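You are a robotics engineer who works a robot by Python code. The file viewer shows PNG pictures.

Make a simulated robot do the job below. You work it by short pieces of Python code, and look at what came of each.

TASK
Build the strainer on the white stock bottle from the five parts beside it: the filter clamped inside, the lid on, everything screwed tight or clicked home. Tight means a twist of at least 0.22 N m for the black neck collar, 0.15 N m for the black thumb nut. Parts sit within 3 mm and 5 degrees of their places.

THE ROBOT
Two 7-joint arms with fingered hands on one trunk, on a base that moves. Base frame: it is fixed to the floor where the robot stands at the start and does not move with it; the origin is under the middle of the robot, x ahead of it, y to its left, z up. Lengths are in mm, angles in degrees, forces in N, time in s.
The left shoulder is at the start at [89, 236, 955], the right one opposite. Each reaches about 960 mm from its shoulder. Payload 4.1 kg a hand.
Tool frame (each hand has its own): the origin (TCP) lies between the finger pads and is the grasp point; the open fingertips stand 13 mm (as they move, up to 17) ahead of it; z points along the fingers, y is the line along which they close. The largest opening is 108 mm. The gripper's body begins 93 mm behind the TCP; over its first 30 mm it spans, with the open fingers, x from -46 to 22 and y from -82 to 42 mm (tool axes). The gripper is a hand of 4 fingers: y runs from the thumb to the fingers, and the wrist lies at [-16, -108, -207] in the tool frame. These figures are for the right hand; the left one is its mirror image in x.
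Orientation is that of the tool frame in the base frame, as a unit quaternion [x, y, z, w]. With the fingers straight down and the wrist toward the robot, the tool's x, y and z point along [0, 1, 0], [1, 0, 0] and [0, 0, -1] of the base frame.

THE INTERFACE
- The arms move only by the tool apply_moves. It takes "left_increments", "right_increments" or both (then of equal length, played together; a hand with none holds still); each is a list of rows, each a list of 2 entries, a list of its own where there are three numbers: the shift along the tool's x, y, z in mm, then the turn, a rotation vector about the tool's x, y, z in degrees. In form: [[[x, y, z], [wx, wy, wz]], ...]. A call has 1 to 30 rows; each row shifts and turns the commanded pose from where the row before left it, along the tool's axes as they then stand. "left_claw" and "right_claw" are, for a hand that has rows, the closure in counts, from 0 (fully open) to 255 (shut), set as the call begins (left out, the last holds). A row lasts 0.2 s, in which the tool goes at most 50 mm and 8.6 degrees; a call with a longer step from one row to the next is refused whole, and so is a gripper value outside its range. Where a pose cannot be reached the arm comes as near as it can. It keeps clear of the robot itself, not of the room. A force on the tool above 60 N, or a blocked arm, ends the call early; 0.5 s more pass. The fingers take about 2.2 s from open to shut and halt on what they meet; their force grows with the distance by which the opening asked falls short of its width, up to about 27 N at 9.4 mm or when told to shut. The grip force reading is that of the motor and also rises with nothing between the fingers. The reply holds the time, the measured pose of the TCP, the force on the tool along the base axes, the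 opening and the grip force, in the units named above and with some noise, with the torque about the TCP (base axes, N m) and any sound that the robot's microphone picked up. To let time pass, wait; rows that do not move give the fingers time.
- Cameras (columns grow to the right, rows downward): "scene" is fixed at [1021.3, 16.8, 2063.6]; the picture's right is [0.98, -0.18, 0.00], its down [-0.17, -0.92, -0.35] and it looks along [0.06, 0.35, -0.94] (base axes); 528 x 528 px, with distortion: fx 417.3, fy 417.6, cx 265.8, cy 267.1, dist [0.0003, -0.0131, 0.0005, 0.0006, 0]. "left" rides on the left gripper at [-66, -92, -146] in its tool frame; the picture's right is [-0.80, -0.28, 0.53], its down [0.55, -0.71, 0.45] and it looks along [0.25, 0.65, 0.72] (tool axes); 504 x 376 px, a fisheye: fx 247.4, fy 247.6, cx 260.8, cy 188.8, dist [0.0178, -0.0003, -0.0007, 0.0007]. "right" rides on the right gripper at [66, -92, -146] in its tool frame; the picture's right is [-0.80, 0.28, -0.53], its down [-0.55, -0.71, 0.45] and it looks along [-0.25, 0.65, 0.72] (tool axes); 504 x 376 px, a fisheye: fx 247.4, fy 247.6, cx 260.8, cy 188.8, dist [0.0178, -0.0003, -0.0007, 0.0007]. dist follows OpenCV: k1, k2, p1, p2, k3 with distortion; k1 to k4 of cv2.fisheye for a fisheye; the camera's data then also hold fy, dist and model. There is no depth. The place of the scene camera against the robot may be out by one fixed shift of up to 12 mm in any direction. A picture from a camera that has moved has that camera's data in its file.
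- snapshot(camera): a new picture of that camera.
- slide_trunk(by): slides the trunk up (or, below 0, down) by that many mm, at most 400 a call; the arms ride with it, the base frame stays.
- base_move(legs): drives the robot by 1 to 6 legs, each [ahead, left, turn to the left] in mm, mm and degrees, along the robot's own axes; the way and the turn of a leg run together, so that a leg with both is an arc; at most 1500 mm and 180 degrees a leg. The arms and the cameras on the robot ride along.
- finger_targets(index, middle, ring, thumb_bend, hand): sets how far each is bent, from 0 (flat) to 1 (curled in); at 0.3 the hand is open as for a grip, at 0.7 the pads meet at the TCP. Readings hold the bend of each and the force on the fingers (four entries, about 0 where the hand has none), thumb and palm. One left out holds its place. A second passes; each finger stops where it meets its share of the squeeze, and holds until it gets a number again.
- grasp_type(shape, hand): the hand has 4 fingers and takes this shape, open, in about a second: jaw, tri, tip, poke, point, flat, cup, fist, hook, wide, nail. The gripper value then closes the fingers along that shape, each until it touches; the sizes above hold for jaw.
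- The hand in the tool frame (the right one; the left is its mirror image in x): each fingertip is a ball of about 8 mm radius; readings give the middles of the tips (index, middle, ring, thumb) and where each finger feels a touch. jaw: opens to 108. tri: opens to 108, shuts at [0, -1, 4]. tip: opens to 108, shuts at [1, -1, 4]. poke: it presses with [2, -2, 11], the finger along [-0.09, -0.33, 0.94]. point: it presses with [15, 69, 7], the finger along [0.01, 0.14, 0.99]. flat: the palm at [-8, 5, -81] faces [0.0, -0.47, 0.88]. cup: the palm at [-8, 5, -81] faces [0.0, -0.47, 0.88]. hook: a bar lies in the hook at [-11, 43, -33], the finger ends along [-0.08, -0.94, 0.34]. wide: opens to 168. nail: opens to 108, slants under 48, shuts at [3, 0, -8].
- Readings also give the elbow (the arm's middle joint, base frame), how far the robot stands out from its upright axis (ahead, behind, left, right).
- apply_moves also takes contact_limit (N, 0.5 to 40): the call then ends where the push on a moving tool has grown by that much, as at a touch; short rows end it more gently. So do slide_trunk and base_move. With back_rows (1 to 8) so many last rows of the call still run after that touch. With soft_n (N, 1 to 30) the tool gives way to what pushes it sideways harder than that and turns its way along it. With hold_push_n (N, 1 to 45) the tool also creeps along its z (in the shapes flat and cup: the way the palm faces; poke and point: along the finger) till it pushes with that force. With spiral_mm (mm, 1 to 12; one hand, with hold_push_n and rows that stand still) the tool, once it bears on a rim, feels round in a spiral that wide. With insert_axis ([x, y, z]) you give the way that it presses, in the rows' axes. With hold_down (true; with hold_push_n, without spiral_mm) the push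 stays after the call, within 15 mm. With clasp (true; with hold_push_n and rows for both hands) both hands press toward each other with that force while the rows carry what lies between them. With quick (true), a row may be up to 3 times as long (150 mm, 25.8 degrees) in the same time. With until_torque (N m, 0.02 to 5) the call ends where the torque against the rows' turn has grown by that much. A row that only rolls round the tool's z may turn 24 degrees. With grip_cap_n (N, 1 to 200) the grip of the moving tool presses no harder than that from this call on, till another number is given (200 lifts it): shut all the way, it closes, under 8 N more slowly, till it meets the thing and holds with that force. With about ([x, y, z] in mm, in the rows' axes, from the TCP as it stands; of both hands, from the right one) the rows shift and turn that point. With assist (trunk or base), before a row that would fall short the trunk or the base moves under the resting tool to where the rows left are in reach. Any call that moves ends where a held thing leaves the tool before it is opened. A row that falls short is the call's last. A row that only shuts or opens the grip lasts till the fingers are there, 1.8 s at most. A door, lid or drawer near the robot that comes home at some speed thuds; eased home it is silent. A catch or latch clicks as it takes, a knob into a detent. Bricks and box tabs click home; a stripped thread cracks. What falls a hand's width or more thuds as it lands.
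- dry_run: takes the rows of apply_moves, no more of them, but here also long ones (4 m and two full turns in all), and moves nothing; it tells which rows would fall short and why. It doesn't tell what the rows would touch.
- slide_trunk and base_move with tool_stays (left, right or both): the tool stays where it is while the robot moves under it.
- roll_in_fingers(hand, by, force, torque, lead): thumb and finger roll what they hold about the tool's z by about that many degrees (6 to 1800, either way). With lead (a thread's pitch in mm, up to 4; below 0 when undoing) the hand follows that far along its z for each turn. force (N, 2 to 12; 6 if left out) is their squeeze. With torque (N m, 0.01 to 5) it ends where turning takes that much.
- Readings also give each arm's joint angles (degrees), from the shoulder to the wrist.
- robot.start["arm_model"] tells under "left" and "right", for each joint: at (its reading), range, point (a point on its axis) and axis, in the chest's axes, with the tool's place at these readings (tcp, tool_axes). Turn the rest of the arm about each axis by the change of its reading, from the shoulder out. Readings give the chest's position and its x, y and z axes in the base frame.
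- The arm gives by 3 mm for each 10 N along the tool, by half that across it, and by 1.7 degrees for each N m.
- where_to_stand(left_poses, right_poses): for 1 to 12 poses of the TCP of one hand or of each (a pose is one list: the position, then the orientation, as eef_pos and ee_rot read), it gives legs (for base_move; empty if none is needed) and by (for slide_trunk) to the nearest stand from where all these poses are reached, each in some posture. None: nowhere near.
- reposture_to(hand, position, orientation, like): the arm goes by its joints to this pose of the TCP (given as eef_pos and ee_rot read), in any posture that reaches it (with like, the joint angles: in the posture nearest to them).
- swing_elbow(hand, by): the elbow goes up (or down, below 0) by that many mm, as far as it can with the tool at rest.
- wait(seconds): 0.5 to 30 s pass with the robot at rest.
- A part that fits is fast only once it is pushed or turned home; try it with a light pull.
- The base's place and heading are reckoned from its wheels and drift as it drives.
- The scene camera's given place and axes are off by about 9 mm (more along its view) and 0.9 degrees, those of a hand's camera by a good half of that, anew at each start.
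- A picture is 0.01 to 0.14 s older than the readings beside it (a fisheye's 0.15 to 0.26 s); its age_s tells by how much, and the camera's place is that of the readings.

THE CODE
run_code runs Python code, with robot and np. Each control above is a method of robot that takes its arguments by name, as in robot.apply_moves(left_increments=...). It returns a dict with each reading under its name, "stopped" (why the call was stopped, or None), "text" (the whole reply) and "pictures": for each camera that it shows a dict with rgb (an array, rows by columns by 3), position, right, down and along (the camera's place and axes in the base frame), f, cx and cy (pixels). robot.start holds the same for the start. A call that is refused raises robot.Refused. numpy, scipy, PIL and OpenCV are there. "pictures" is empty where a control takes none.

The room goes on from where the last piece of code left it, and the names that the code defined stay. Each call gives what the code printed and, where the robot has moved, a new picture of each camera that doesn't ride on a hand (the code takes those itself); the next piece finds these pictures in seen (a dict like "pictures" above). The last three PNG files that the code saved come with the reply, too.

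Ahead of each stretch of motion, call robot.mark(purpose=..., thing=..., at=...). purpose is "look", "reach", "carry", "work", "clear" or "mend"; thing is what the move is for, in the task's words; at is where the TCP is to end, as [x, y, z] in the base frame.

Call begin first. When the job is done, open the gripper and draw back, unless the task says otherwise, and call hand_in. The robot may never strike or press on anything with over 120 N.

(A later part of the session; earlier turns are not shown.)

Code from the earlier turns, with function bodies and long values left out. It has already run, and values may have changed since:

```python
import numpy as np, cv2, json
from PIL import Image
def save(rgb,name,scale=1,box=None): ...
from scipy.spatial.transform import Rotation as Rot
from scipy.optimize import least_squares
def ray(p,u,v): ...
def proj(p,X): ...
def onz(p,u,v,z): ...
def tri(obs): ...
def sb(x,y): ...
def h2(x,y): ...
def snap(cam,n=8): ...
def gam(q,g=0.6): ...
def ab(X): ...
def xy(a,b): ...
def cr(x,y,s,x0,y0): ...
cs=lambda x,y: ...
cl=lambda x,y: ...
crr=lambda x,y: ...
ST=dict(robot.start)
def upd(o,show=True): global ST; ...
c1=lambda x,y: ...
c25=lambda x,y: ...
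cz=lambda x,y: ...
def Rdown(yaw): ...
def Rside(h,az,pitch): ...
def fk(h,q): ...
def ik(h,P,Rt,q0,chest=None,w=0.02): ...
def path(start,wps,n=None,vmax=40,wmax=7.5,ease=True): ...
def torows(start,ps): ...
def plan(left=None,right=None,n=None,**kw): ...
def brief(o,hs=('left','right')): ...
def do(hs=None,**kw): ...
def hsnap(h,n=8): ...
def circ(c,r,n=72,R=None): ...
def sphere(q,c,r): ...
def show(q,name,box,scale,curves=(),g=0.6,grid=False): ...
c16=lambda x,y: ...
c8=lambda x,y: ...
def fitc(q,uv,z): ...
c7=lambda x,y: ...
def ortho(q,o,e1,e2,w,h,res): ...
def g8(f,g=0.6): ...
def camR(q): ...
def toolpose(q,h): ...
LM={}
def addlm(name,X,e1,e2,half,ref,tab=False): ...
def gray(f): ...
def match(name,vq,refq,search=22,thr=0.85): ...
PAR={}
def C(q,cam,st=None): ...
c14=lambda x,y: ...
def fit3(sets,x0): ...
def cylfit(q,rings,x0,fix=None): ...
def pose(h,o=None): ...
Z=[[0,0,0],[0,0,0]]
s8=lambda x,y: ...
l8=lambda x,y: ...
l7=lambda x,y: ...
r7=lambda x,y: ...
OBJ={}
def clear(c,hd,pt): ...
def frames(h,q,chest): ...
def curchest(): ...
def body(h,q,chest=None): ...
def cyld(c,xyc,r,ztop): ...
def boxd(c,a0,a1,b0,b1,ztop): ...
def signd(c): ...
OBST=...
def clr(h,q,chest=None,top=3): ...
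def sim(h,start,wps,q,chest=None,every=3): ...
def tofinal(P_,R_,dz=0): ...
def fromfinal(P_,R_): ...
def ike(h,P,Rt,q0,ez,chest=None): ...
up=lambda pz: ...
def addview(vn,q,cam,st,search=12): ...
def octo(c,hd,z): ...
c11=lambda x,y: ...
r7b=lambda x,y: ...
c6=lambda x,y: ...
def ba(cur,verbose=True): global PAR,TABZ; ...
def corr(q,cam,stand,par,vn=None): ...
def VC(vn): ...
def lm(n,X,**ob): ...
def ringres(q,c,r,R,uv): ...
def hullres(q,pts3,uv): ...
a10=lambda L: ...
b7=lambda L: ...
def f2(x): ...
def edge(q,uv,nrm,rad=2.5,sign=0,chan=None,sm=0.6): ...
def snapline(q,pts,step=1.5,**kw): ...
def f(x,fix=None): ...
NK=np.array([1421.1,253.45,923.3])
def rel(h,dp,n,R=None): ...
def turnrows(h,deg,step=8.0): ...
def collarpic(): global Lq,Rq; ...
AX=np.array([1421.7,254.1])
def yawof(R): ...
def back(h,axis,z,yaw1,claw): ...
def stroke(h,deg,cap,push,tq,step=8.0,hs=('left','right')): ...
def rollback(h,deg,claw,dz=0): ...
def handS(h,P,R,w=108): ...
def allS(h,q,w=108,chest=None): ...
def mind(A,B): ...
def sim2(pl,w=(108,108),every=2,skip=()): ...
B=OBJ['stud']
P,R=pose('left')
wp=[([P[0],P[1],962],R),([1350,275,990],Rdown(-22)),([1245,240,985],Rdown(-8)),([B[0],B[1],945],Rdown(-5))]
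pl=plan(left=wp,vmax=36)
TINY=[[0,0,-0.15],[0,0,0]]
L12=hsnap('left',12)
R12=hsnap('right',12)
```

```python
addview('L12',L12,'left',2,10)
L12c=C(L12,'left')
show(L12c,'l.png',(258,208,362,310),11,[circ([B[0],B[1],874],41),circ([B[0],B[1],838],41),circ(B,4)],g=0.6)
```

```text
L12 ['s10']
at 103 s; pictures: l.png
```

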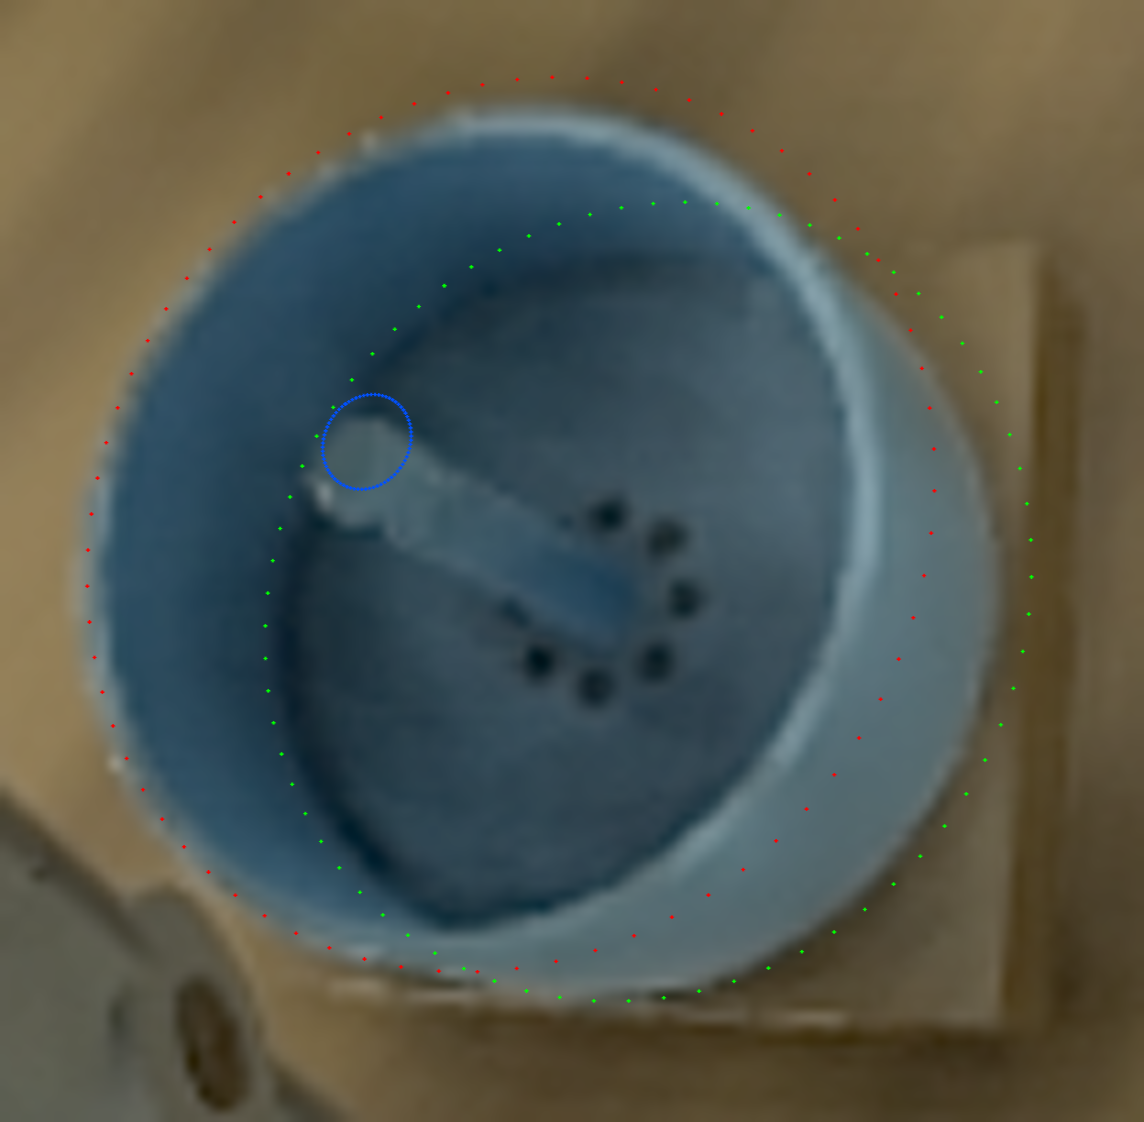

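```python
d11=lambda L:[cr(x,y,11,258,208) for x,y in L]
rim=d11([(78,580),(100,450),(160,325),(260,210),(370,140),(520,105),(640,125),(740,180),(820,265),(868,380),(880,500),(858,640),(795,765),(700,855),(580,925),(450,952),(350,952),(220,885),(112,765)])
bot=d11([(900,340),(965,440),(1000,580),(985,710),(930,830),(830,925),(720,975),(600,990)])
holes=d11([(608,517),(665,540),(683,598),(655,662),(594,687),(540,662),(513,610)])
S0c=VC('S0'); R5c=VC('R5'); L0c=VC('L0')
rimS=[s8(*t) for t in [(255,403),(320,423),(362,470),(373,520),(355,583),(310,622),(255,634),(190,610),(150,555),(145,500),(190,425)]]
lm('stud',B,L12=cr(355,472,11,258,208)); ba(2,False); print(LM['stud']['Xba'],PAR[('v','L12')]); S0c=VC('S0')
def f(x): return np.r_[ringres(L12c,x[:3],x[3],None,rim),ringres(S0c,x[:3],x[3],None,rimS)*0.7,ringres(L12c,[x[0],x[1],x[4]],x[3],None,bot),ringres(L12c,[x[0],x[1],x[5]],x[6],None,holes),proj(L12c,[x[0],x[1],x[7]])[0]-cr(355,472,11,258,208)]
s=least_squares(f,[1172,183,875,39,840,842,8,898]); print(s.x,np.std(s.fun)); BW=s.x
show(L12c,'l.png',(258,208,362,310),8,[circ(BW[:3],BW[3]),circ([BW[0],BW[1],BW[4]],BW[3]),circ([BW[0],BW[1],BW[7]],4)],g=0.6)
```

```text
[1173.75  184.73  897.36] [ 0.04 -0.75 -0.45 -0.02 -0.05 -0.  ]
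[1176.53  186.68  870.59   39.75  826.43  834.71    9.03  890.31] 0.3704510107388622
at 103 s; pictures: l.png
```

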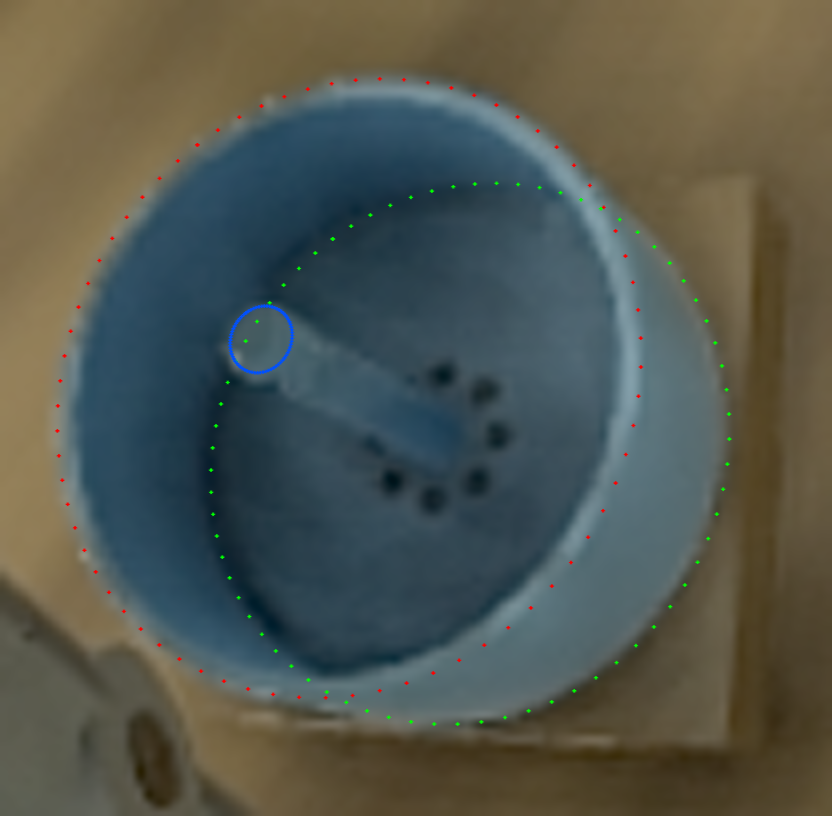

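```python
o=do(**plan(left=[([1175.3,185.7,900],Rdown(-5)),([1175.3,185.7,860],Rdown(-5))],vmax=22))
L13=hsnap('left',8); L13c=C(L13,'left'); print(pose('left')[0])
show(L13c,'l.png',(195,150,350,320),6,[circ(BW[:3],BW[3]),circ([BW[0],BW[1],BW[4]],BW[3]),circ([BW[0],BW[1],BW[7]],4)],g=0.6)
```

```text
t 104.4 stopped: None
left [1173.9  183.2  859. ] yaw -4.8 z [0.003, -0.006, -1.0] F [0.1, 0.8, -0.2] T [-0.01, 0.03, -0.01] w 105.4 grip 0.0 ff [0.0, 0.0, 0.0, 0.0, 0.1, 0.1]
   q [81.2, 14.3, -96.4, 115.1, 40.6, -95.7, 127.9] elbow [1202.1, 517.5, 1141.7] tips [[-8.7, 55.6, 4.7], [9.5, 60.8, 5.1], [27.5, -8.4, -59.9], [6.9, -61.0, 2.8]]
  > right_touch: [[8.6, 43.0, 3.9], [-9.7, 43.9, 3.4], [-26.7, 43.3, -0.2], [-5.9, -43.1, 3.2]]
  > left joints allow a turn about the tool's z of: [220.0, -50.0]
[1173.38  183.42  857.6 ]
at 104 s; pictures: scene, l.png
```

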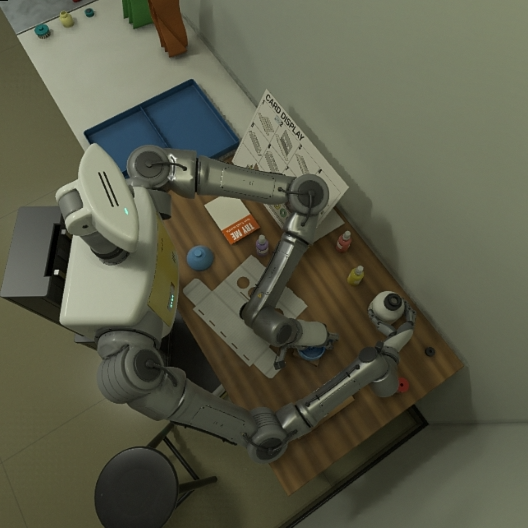

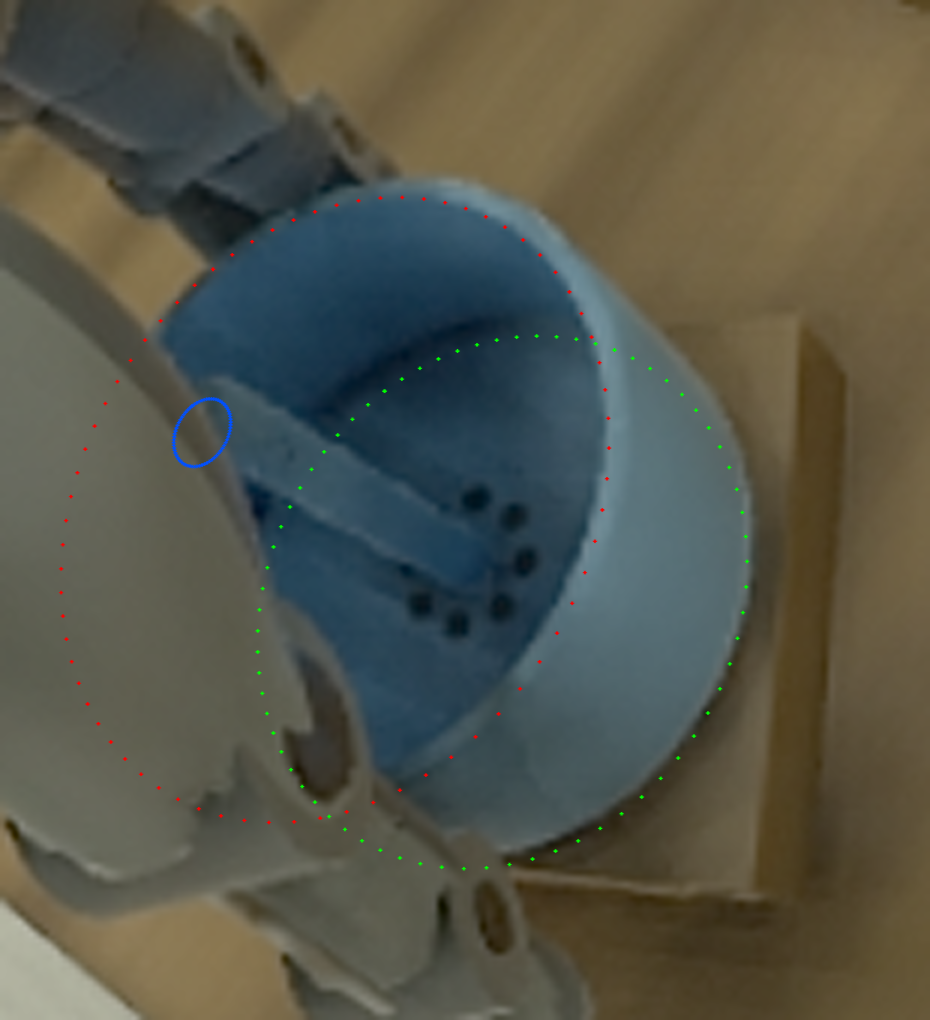

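```python
e6=lambda L:[cr(x,y,6,195,150) for x,y in L]
rim13=np.vstack([snapline(L13c,e6([(165,320),(230,250),(300,205)]),rad=2),snapline(L13c,e6([(400,178),(470,182),(535,208)]),rad=2)])
rimin=snapline(L13c,e6([(500,225),(560,275),(598,350),(606,430),(595,520),(560,610),(500,695),(420,760)]),rad=1.5)
sil13=snapline(L13c,e6([(580,252),(700,375),(738,440),(753,520),(742,610),(700,705),(620,795),(520,850)]),rad=2)
hol13=e6([(476,498),(513,517),(525,561),(501,606),(456,623),(421,604)])
def bowlres(q,c,R,r,h,rim=None,rimin=None,sil=None,hol=None,fl=36,wall=2.2):
    ax=R.apply([0,0,1]); out=[]
    if rim is not None: out+=list(ringres(q,c,r,R,rim))
    if rimin is not None: out+=list(ringres(q,c,r-wall,R,rimin))
    if sil is not None: out+=list(hullres(q,np.vstack([circ(c,r,180,R),circ(c-h*ax,r,180,R)]),sil))
    if hol is not None: out+=list(2*ringres(q,c-fl*ax,9.03,R,hol))
    return np.array(out)
I3=Rot.identity()
f=lambda x:bowlres(L13c,x[:3],I3,39.75,x[3],rim13,rimin,sil13,hol13,x[4],x[5])
s=least_squares(f,[1176,186,871,44,36,2.2],x_scale='jac'); print(s.x,np.std(s.fun))
P13,R13=pose('left'); print(P13,R13.inv().apply(s.x[:3]-P13)); BX=s.x
```

```text
[1175.23  182.99  872.63   37.74   34.77    3.32] 0.4279796591408547
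[1173.38  183.42  857.6 ] [ -0.38   1.92 -15.02]
at 104 s; pictures: none, as the robot has not moved
```

```python
o=do(left_increments=[[[0,1.2,0],[0,0,0]],Z],left_claw=255,grip_cap_n=20)
L14=hsnap('left',8); L14c=C(L14,'left'); P14,R14=pose('left'); print(P14)
wp=[([P14[0],P14[1],905],R14),([1235,228,985],Rdown(0)),([1330,258,1012],Rdown(6)),([AX[0],AX[1],1010],Rdown(10))]
pl=plan(left=wp,vmax=32); st=sim2(pl,w=(80,88),skip=('bowl',)); print(robot.dry_run(**pl)['text'])
c=P14+R14.apply([-0.4,0.7,-15])
show(L14c,'l.png',(195,150,350,320),6,[circ(c,39.75),circ(c-[0,0,38],39.75),circ(c-[0,0,35],9)],g=0.6)
```

```text
t 105.3 stopped: None
left [1176.7  184.   858.7] yaw -4.8 z [0.003, -0.006, -1.0] F [0.5, -1.1, 0.4] T [0.02, 0.01, -0.02] w 91.6 grip 0.2 ff [0.1, 0.1, 0.1, 0.0, 0.0, 0.1]
   q [81.2, 14.4, -96.3, 114.9, 40.6, -95.5, 127.6] elbow [1200.1, 515.2, 1141.0] tips [[-9.4, 54.9, 6.0], [9.9, 53.0, 4.0], [27.5, -8.4, -59.9], [5.8, -50.0, 3.1]]
  > right_touch: [[8.1, 42.9, 3.8], [-8.9, 42.8, 3.1], [-26.8, 43.2, 0.7], [-5.6, -43.3, 3.4]]
  > left joints allow a turn about the tool's z of: [220.0, -50.0]
[1175.71  182.97  858.84]
0 LR 65 | l [1176  183  874] q[ 82  15 -95 116  42 -96 127] elbz 1148 [('table', 60), ('rack', 87)]
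2 LR 57 | l [1181  188  928] q[ 86  18 -89 119  48 -99 126] elbz 1181 [('sign', 110), ('table', 114)]
4 LR 60 | l [1218  217  973] q[  88   24  -85  121   53 -100  123] elbz 1211 [('sign', 111), ('bottle', 126)]
6 LR 67 | l [1263  241  998] q[ 89  29 -83 118  55 -98 119] elbz 1228 [('bottle', 99), ('yellow', 114)]
8 LR 94 | l [1320  257 1012] q[ 89  32 -82 112  56 -95 113] elbz 1237 [('bottle', 67), ('yellow', 104)]
10 LR 90 | l [1377  257 1012] q[ 90  31 -82 101  56 -91 108] elbz 1236 [('bottle', 58), ('wall', 98)]
12 LR 93 | l [1422  254 1010] q[ 90  29 -83  91  57 -87 103] elbz 1233 [('wall', 59), ('bottle', 64)]
every row is in reach
left fingertips at the last pose, as now bent (base frame): [[1485.0, 254.0, 1005.0], [1467.0, 272.0, 1005.0], [1410.0, 279.0, 1069.0], [1377.0, 251.0, 1006.0]]
at 106 s; pictures: scene, l.png
```

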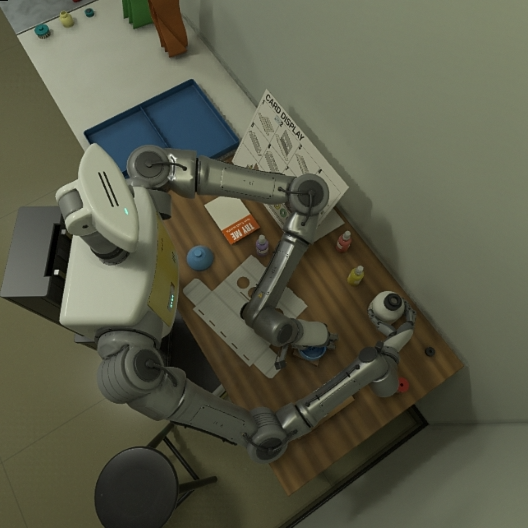

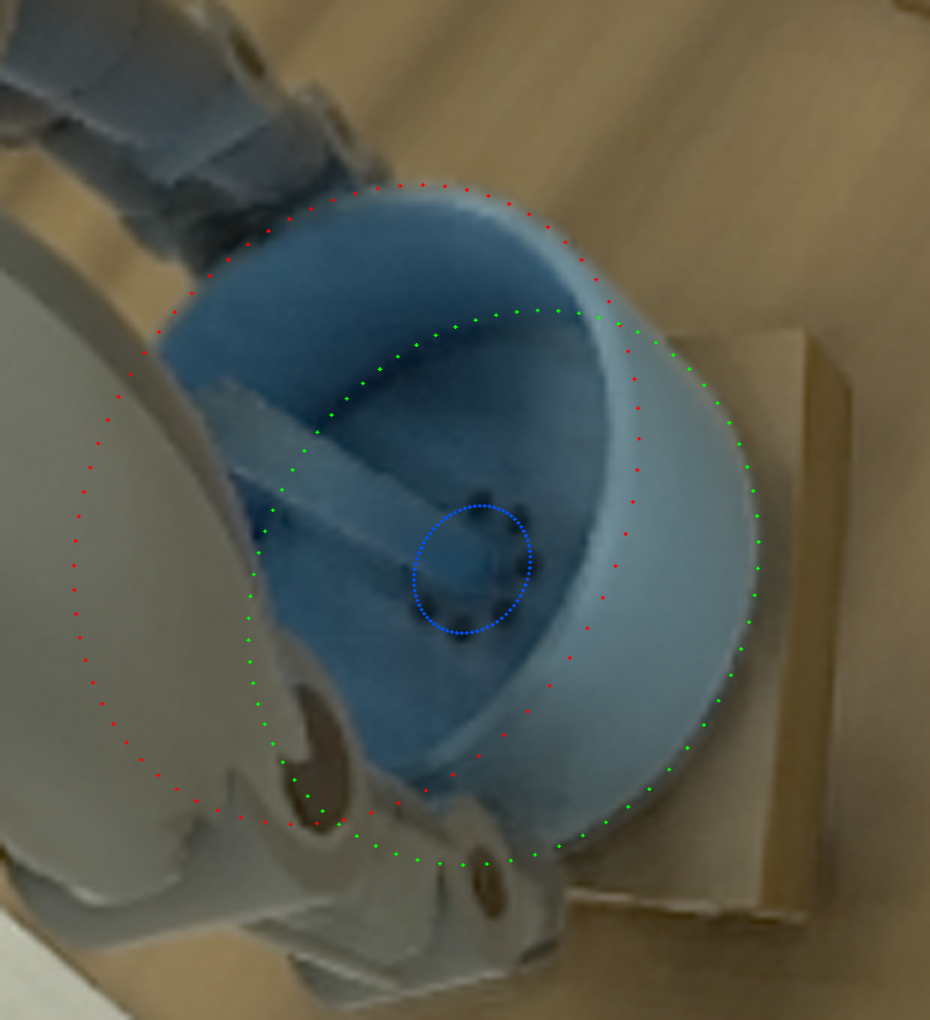

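```python
o=do(left_increments=[Z],left_claw=255,grip_cap_n=20)
L14=hsnap('left',8); L14c=C(L14,'left'); P14,R14=pose('left'); print(P14)
if o['left_finger_force']>12 and 65<o['left_width']<84:
    robot.mark(purpose='carry',thing='blue strainer bowl',at=[float(AX[0]),float(AX[1]),965.])
    wp=[([P14[0],P14[1],910],R14),([1235,228,988],Rdown(0)),([1330,258,1015],Rdown(6)),([AX[0],AX[1],1013],Rdown(10))]
    o=do(hs=['left','right'],**plan(left=wp,vmax=30))
    L15=hsnap('left',12); R15=hsnap('right',12); L15c=C(L15,'left'); R15c=C(R15,'right'); print(pose('left')[0])
    save(gam(R15),'r.png',2.5)
    Image.fromarray(np.hstack([cv2.resize(gam(q)[160:310,210:340],None,fx=5,fy=5,interpolation=cv2.INTER_CUBIC) for q in (L14,L15)])).save('a.png')
```

```text
t 106.3 stopped: None
left [1176.4  184.1  858.8] yaw -4.8 z [0.003, -0.006, -1.0] F [-0.6, -0.2, -0.9] T [-0.03, -0.01, 0.0] w 78.8 grip 19.6 ff [5.6, 10.7, 0.0, 0.1, 16.4, 0.0]
   q [81.2, 14.4, -96.3, 114.9, 40.6, -95.5, 127.6] elbow [1200.1, 515.2, 1141.0] tips [[-9.4, 50.8, 6.0], [10.7, 47.7, 3.3], [26.6, -8.0, -63.4], [4.0, -41.4, 2.4]]
  > left_mean force: [-0.01, -0.02, 0.18]
  > left_touch: [[-8.9, 43.0, -14.7], [8.6, 41.7, 3.9], -, [5.7, -35.7, 3.0]]
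  > right_mean force: [0.29, -0.86, 0.85]
  > right_touch: [[8.8, 43.0, 3.5], [-8.6, 42.9, 3.7], [-27.5, 42.5, 0.2], [-5.7, -44.5, 3.4]]
  > left joints allow a turn about the tool's z of: [220.0, -50.0]
[1175.68  182.97  858.92]
t 109.6 stopped: None
left [1422.4  253.7 1013.9] yaw 9.8 z [-0.003, 0.003, -1.0] F [0.3, -0.4, 0.0] T [0.02, -0.04, 0.01] w 76.7 grip 19.4 ff [4.8, 12.4, 0.0, 0.0, 17.3, 0.1]
   q [90.5, 28.5, -82.8, 91.0, 57.1, -87.8, 103.0] elbow [1219.9, 584.7, 1239.3] tips [[-10.3, 50.9, 4.9], [8.6, 47.4, 3.7], [27.0, -4.0, -71.4], [4.0, -41.4, 2.4]]
right [1422.6  255.1  853.7] yaw 4.5 z [-0.071, 0.902, -0.425] F [0.7, -0.2, 1.2] T [0.04, 0.02, -0.03] w 82.9 grip 13.8 ff [6.2, 3.8, 2.6, 0.0, 12.1, 0.0]
   q [40.0, 26.8, -32.8, 77.8, 89.8, -40.7, 24.4] elbow [993.4, -24.6, 953.9] tips [[9.4, 49.6, 5.7], [-9.4, 49.8, 4.9], [-26.8, 48.2, 0.4], [-5.8, -50.0, 3.6]]
  > left_touch: [[-7.7, 43.1, -14.1], [8.3, 43.5, 3.9], -, [5.2, -35.6, 2.5]]
  > right_touch: [[9.8, 42.5, 5.0], [-9.3, 43.0, 3.4], [-27.0, 43.2, 0.2], [-5.9, -44.4, 3.0]]
  > left joints allow a turn about the tool's z of: [140.0, -70.0]
[1422.56  254.41 1012.08]
at 110 s; pictures: scene, r.png, a.png
```

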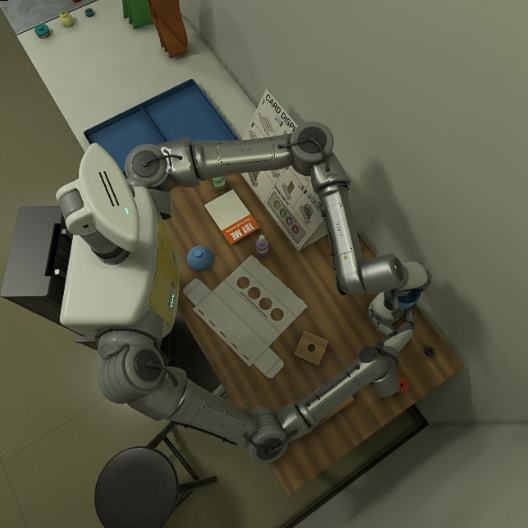

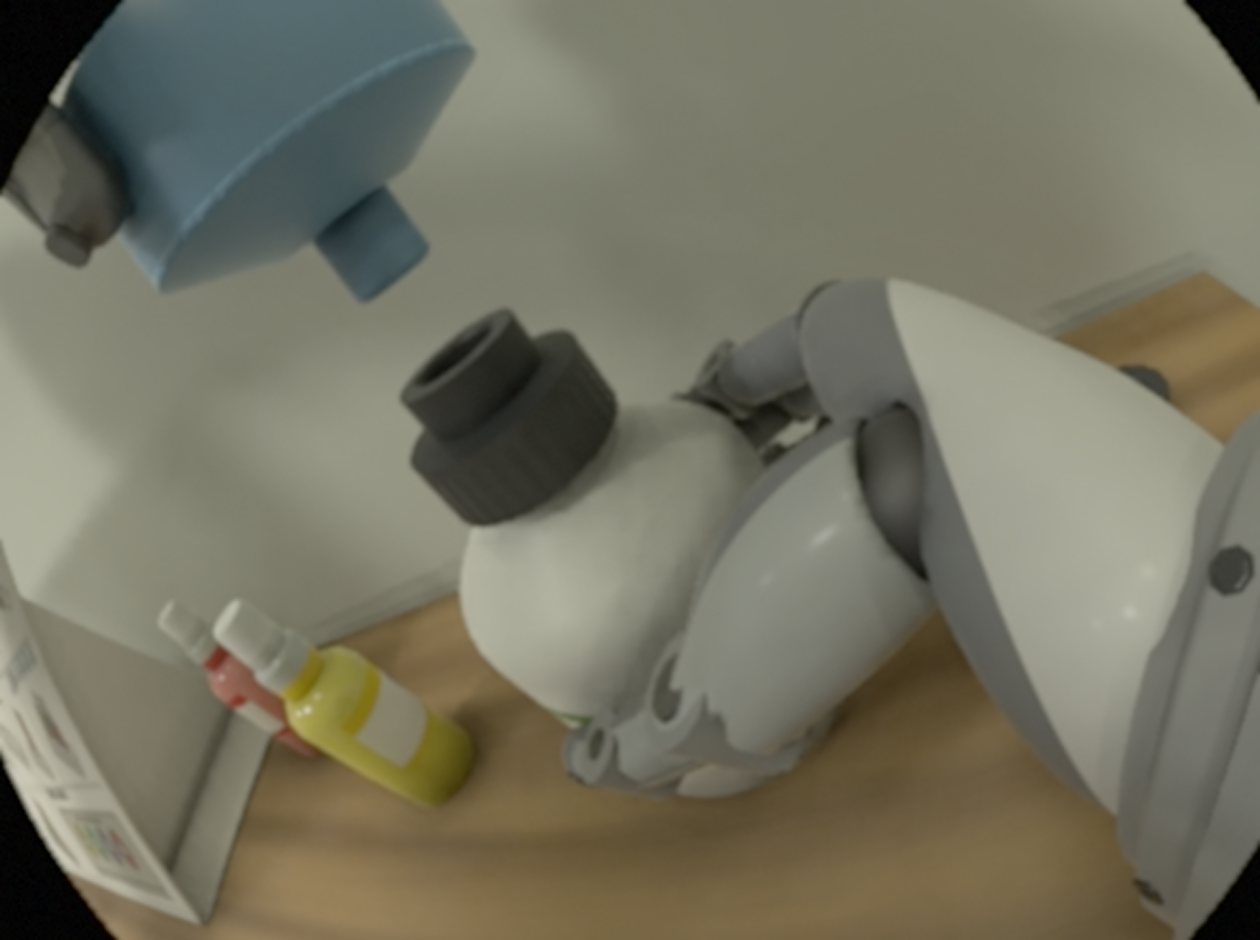

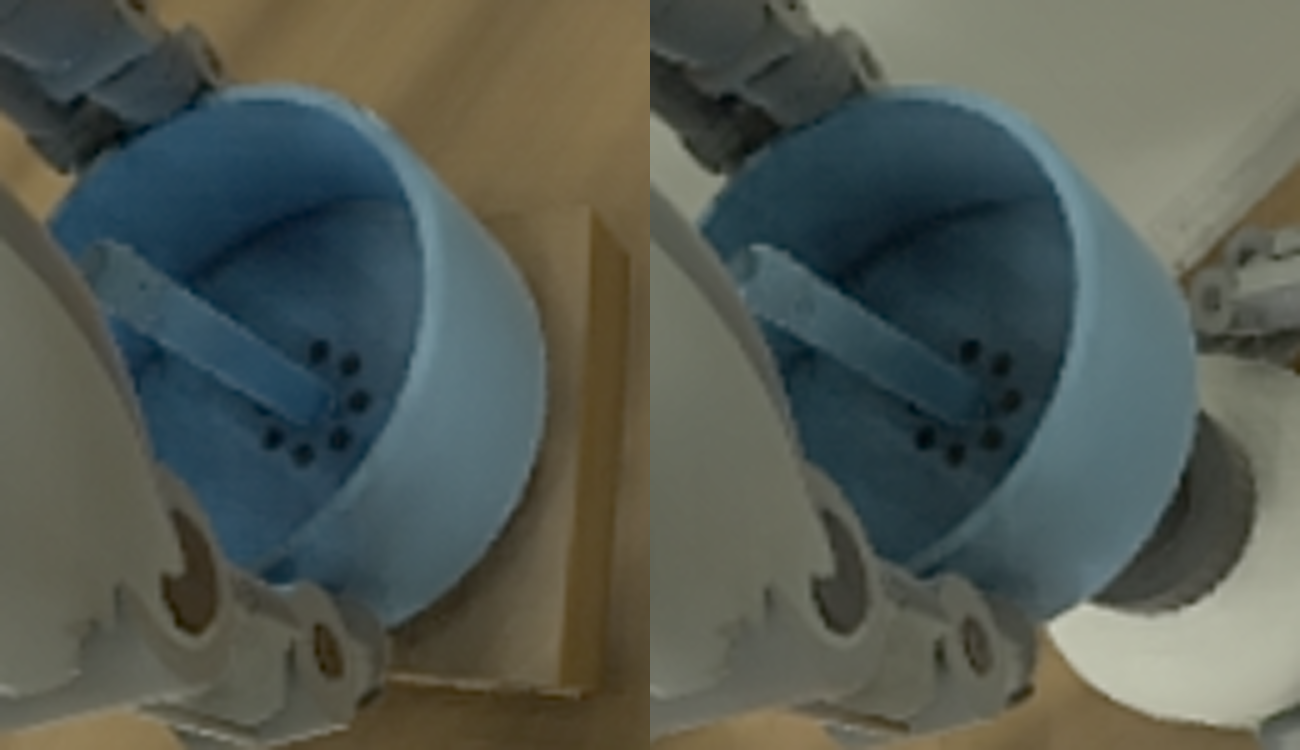

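```python
show(R15c,'r.png',(25,0,260,220),5,g=0.6); show(L15c,'l.png',(210,165,345,300),9,g=0.6)
```

```text
at 110 s; pictures: r.png, l.png
```

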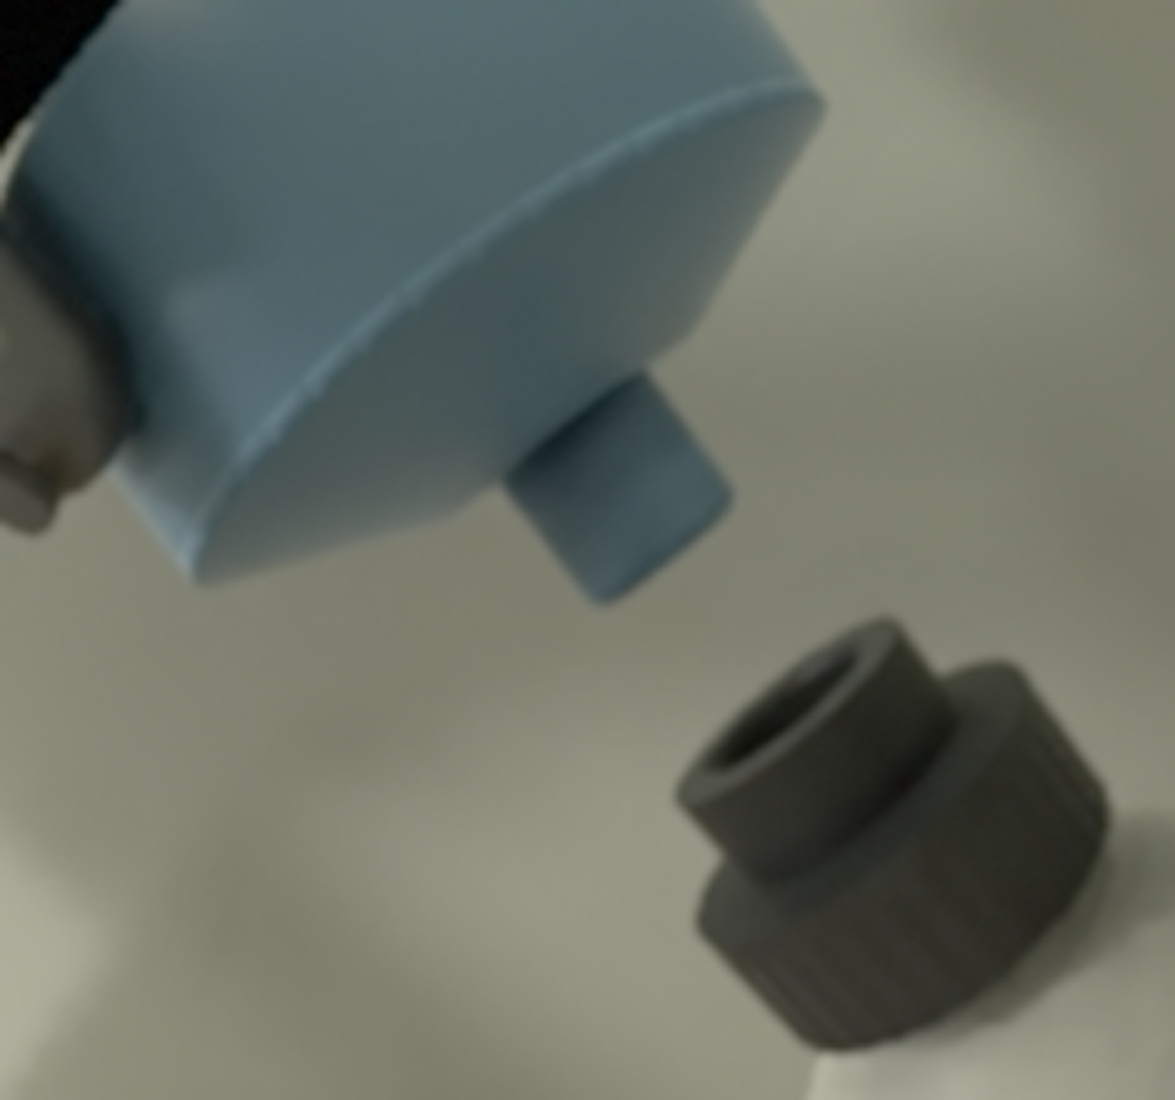

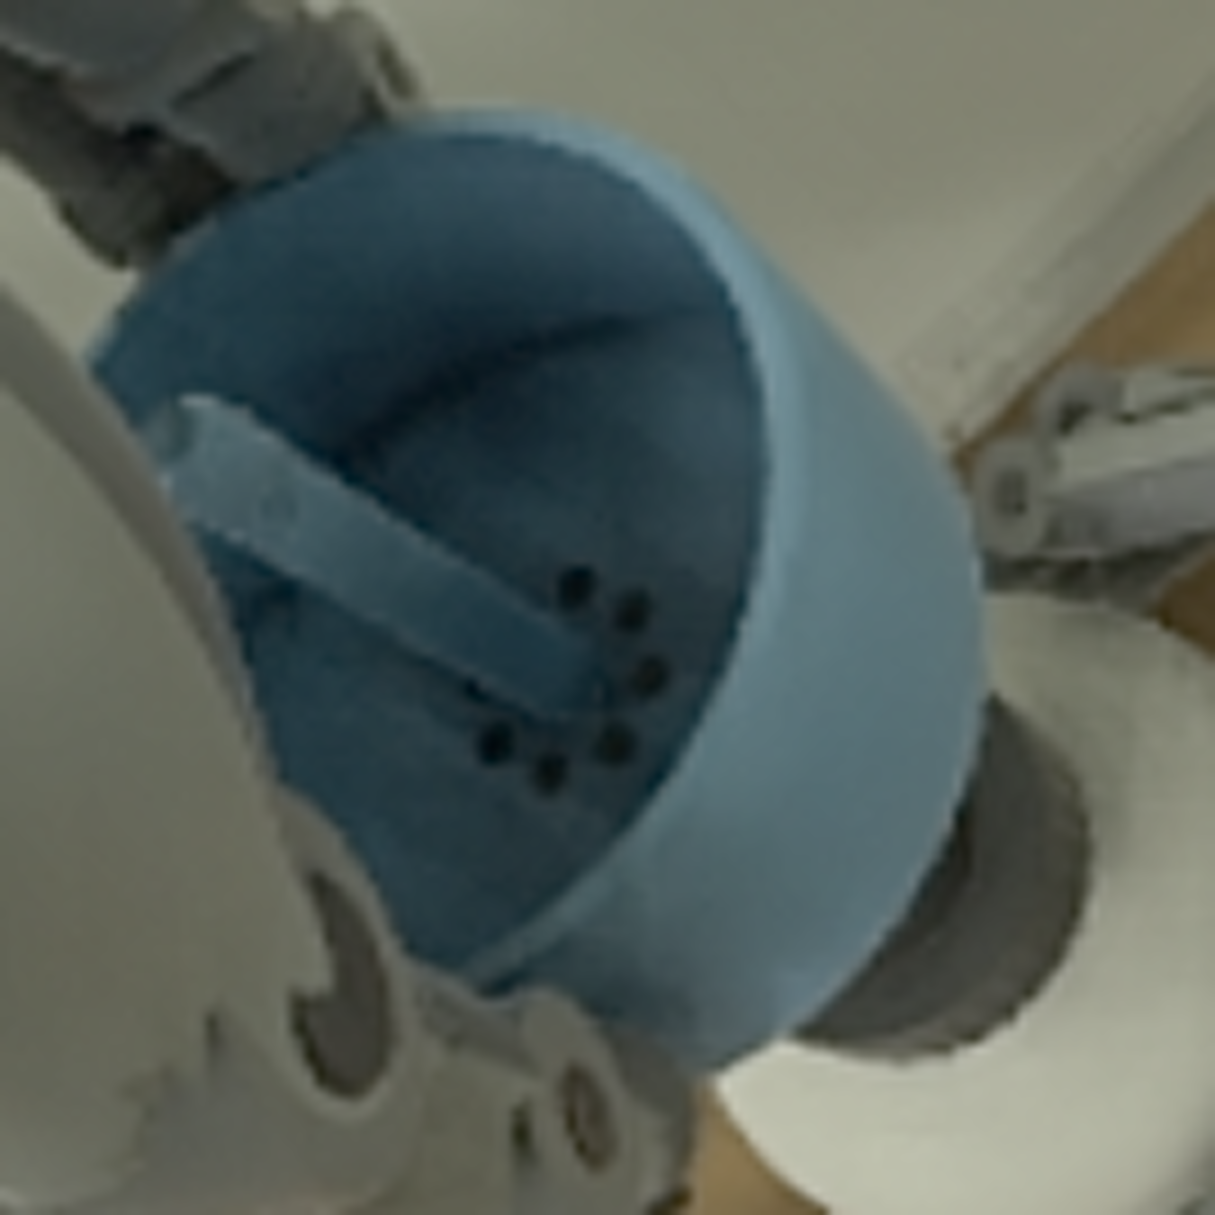

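```python
r5=lambda L:[cr(x,y,5,25,0) for x,y in L]; l9=lambda L:[cr(x,y,9,210,165) for x,y in L]
SL=lambda q,pts,**k: snapline(q,pts,**k)
bL_sil=np.vstack([SL(L15c,l9([(440,112),(520,108),(600,128),(680,180),(780,285),(880,395)]),rad=1.5,chan=[-1,0,1]),SL(L15c,l9([(945,470),(978,550),(985,650),(970,760),(925,870),(850,970),(730,1068)]),rad=1.5,chan=[-1,0,1])])
bL_in=SL(L15c,l9([(480,135),(580,155),(670,210),(735,305),(765,420),(755,560),(715,700),(640,815),(560,895),(480,955)]),rad=1.5)
bL_h=l9([(577,585),(631,610),(649,675),(614,742),(549,772),(494,743)])
bL_stud=np.vstack([SL(L15c,l9([(230,407),(360,478)]),rad=1.2),SL(L15c,l9([(230,547),(400,640)]),rad=1.2)])
bR_sil=np.vstack([SL(R15c,r5([(760,10),(812,85)]),chan=[-1,0,1]),SL(R15c,r5([(120,487),(185,572)]),chan=[-1,0,1])])
bR_bot=r5([(205,548),(245,458),(315,385),(405,298),(530,203),(640,140),(750,92),(795,90)])
bR_sp=np.vstack([SL(R15c,r5([(652,382),(722,475)])),SL(R15c,r5([(718,520),(625,595)])),SL(R15c,r5([(585,592),(512,498)]))])
cR_so=np.vstack([SL(R15c,r5([(690,775),(730,720),(800,660),(865,622)])),SL(R15c,r5([(903,630),(935,672)])),SL(R15c,r5([(718,848),(685,812)]))])
cR_sk=np.vstack([SL(R15c,r5([(960,672),(1000,660)])),SL(R15c,r5([(1025,678),(1100,785)])),SL(R15c,r5([(800,1038),(708,943)])),SL(R15c,r5([(1108,850),(1060,920),(980,993),(900,1038),(840,1052)]))])
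cL_sk=SL(L15c,l9([(1005,705),(1065,775),(1090,850),(1070,935),(1015,1012),(945,1052),(880,1058),(810,1040)]),rad=1.5)
def cyl(c,ax,R,r,z0,z1): return np.vstack([circ(c+z0*ax,r,120,R),circ(c+z1*ax,r,120,R)])
def shift(q,d): e=dict(q); e['position']=q['position']+d; return e
def tilt(a): R=Rot.from_rotvec(np.radians([a[0],a[1],0])); return R,R.apply([0,0,1])
def f(x):
    c=x[:3]; R,ax=tilt(x[3:5]); r,h,wall,fl,rs,hs,rst=x[5:12]; cc=x[12:15]; Rc,axc=tilt(x[15:17]); r2,h2=x[17:19]; Rq=shift(R15c,x[19:22])
    return np.r_[bowlres(L15c,c,R,r,h,None,bL_in,bL_sil,bL_h,fl,wall),hullres(L15c,cyl(c,ax,R,rst,-fl,25),bL_stud)*.5,hullres(Rq,cyl(c,ax,R,r,-h,0),bR_sil),ringres(Rq,c-h*ax,r,R,bR_bot),hullres(Rq,cyl(c,ax,R,rs,-hs,-h),bR_sp),
      hullres(Rq,cyl(cc,axc,Rc,r2,-h2,0),cR_so),hullres(Rq,cyl(cc,axc,Rc,23.45,-h2-17,-h2),cR_sk),hullres(L15c,cyl(cc,axc,Rc,23.45,-h2-17,-h2),cL_sk),x[19:22]/1.5*.4,x[15:17]/0.5*.4,(r-39.75)/.5*.4]
P15,R15_=pose('left')
x0=np.r_[P15+R15_.apply([0,3,-15]),0,0,39.75,37,3,35,10,66,4.5,AX[0],AX[1],939,0,0,15.7,13,0,0,0]
s=least_squares(f,x0,x_scale='jac',loss='soft_l1',f_scale=.4); x=s.x; sd=np.sqrt(np.diag(np.linalg.pinv(s.jac.T@s.jac)))*0.4
for nm,sl in (('rim',slice(0,3)),('tilt',slice(3,5)),('r,h,wall,fl,rs,hs,rst',slice(5,12)),('collar',slice(12,15)),('ctilt',slice(15,17)),('r2,h2',slice(17,19)),('dR',slice(19,22))): print(nm,x[sl],sd[sl])
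R,ax=tilt(x[3:5]); tip=x[:3]-x[10]*ax; print('tip',tip,np.std(s.fun),'in tool',R15_.inv().apply(tip-P15),R15_.inv().apply(x[:3]-P15)); XB=x
Rc,axc=tilt(x[15:17]); rings=[circ(x[:3],x[5],R=R),circ(x[:3]-x[6]*ax,x[5],R=R),circ(tip,x[9],R=R),circ(x[12:15],x[17],R=Rc),circ(x[12:15]-x[18]*axc,23.45,R=Rc),circ(x[12:15]-(x[18]+17)*axc,23.45,R=Rc)]
show(shift(R15c,x[19:22]),'r.png',(25,0,260,220),4,rings,g=0.6); show(L15c,'l.png',(210,165,345,300),7,rings,g=0.6)
```

```text
rim [1427.18  253.72 1027.68] [0.28 0.25 0.44]
tilt [0.   0.57] [0.21 0.17]
r,h,wall,fl,rs,hs,rst [39.22 37.74  2.67 34.3   9.4  67.95  4.22] [0.12 0.38 0.09 0.38 0.04 0.51 0.12]
collar [1425.79  253.8   938.51] [0.21 0.21 0.76]
ctilt [ 0.75 -1.18] [0.34 0.22]
r2,h2 [15.48 12.83] [0.06 0.15]
dR [ 4.96  1.54 -0.61] [0.2  0.18 0.72]
tip [1426.51  253.72  959.74] 0.24502779908431455 in tool [-1.49  3.83 52.34] [ -1.43   4.43 -15.61]
at 110 s; pictures: r.png, l.png
```

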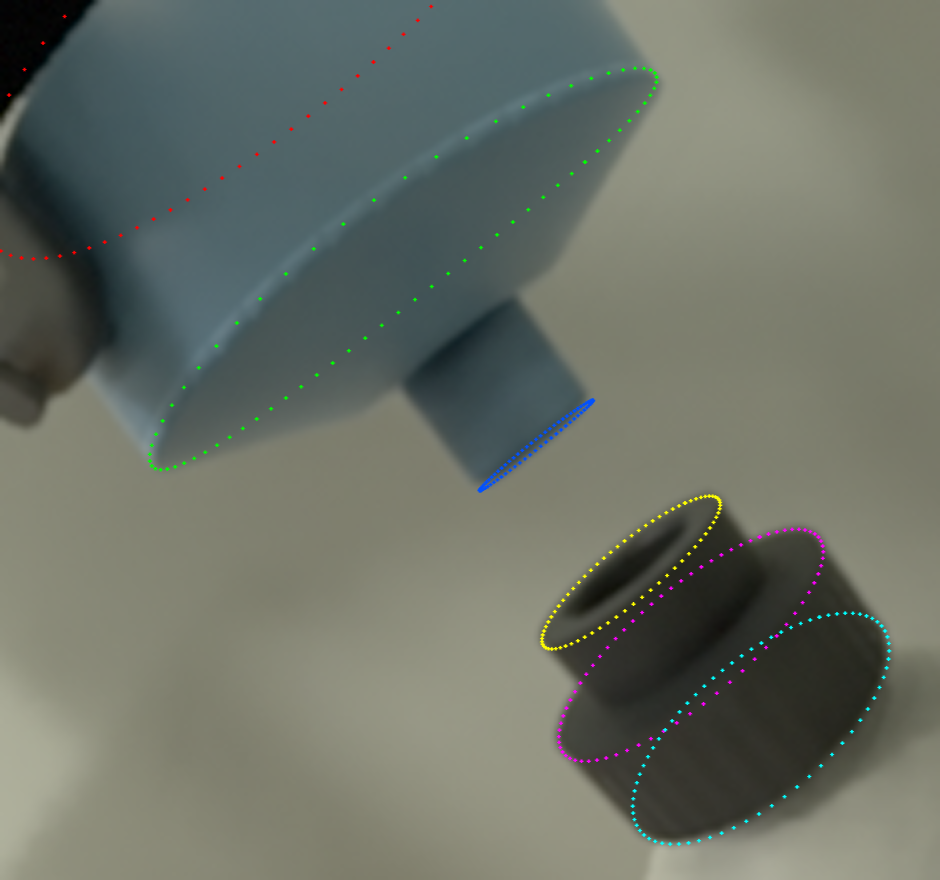

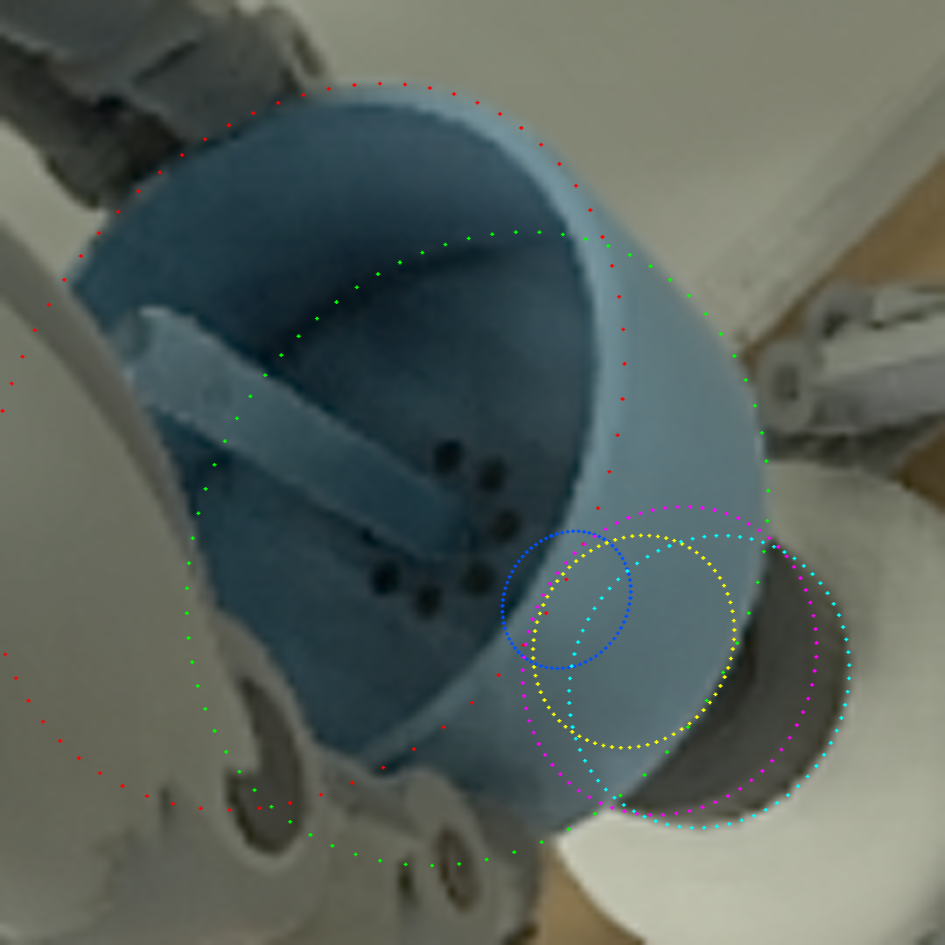

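```python
o=do(hs=['left','right'],left_increments=rel('left',[-0.7,0,-16],2)+rel('left',[0,0,-25],10),contact_limit=5)
L16=hsnap('left',8); R16=hsnap('right',8); R16c=C(R16,'right'); P16,R16_=pose('left'); print(P16,P16-P15)
show(R16c,'r.png',(60,20,260,220),5,g=0.6)
```

```text
t 111.8 stopped: stopped in row 8 (left hand): the force on the tool changed by as much as was asked; the commanded pose now lies on the row's line, as far along as the tool got
left [1419.9  253.6  988.8] yaw 9.7 z [-0.003, -0.0, -1.0] F [-1.2, 0.0, -0.7] T [0.03, 0.1, 0.0] w 77.9 grip 20.1 ff [4.2, 12.4, 0.0, 0.0, 17.9, 0.1]
   q [88.5, 27.8, -83.6, 91.0, 54.9, -87.1, 104.0] elbow [1221.4, 583.8, 1223.3] tips [[-10.3, 50.9, 4.9], [8.6, 47.4, 3.7], [27.0, -4.0, -71.4], [3.8, -41.9, 3.4]]
right [1422.6  255.1  853.7] yaw 4.5 z [-0.071, 0.902, -0.425] F [1.6, -0.1, 1.3] T [0.0, 0.03, -0.03] w 83.4 grip 13.7 ff [6.7, 4.0, 2.8, 0.0, 12.2, 0.1]
   q [40.1, 26.8, -32.8, 77.7, 89.9, -40.7, 24.5] elbow [993.4, -24.6, 953.9] tips [[9.4, 49.6, 5.7], [-9.3, 49.5, 4.9], [-26.8, 48.2, 0.4], [-5.8, -50.0, 3.6]]
  > left_touch: [[-8.2, 43.0, -13.3], [9.0, 42.3, 4.5], -, [6.0, -36.4, 3.0]]
  > right_touch: [[9.3, 43.3, 4.5], [-7.8, 44.3, 5.3], [-27.2, 44.1, -0.5], [-5.9, -44.0, 3.0]]
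  > left joints allow a turn about the tool's z of: [140.0, -70.0]
  > stopped in row 8 (left hand): the force on the tool changed by as much as was asked; the commanded pose now lies on the row's line, as far along as the tool got
[1421.67  253.87  988.82] [ -0.89  -0.54 -23.27]
at 112 s; pictures: scene, r.png
```

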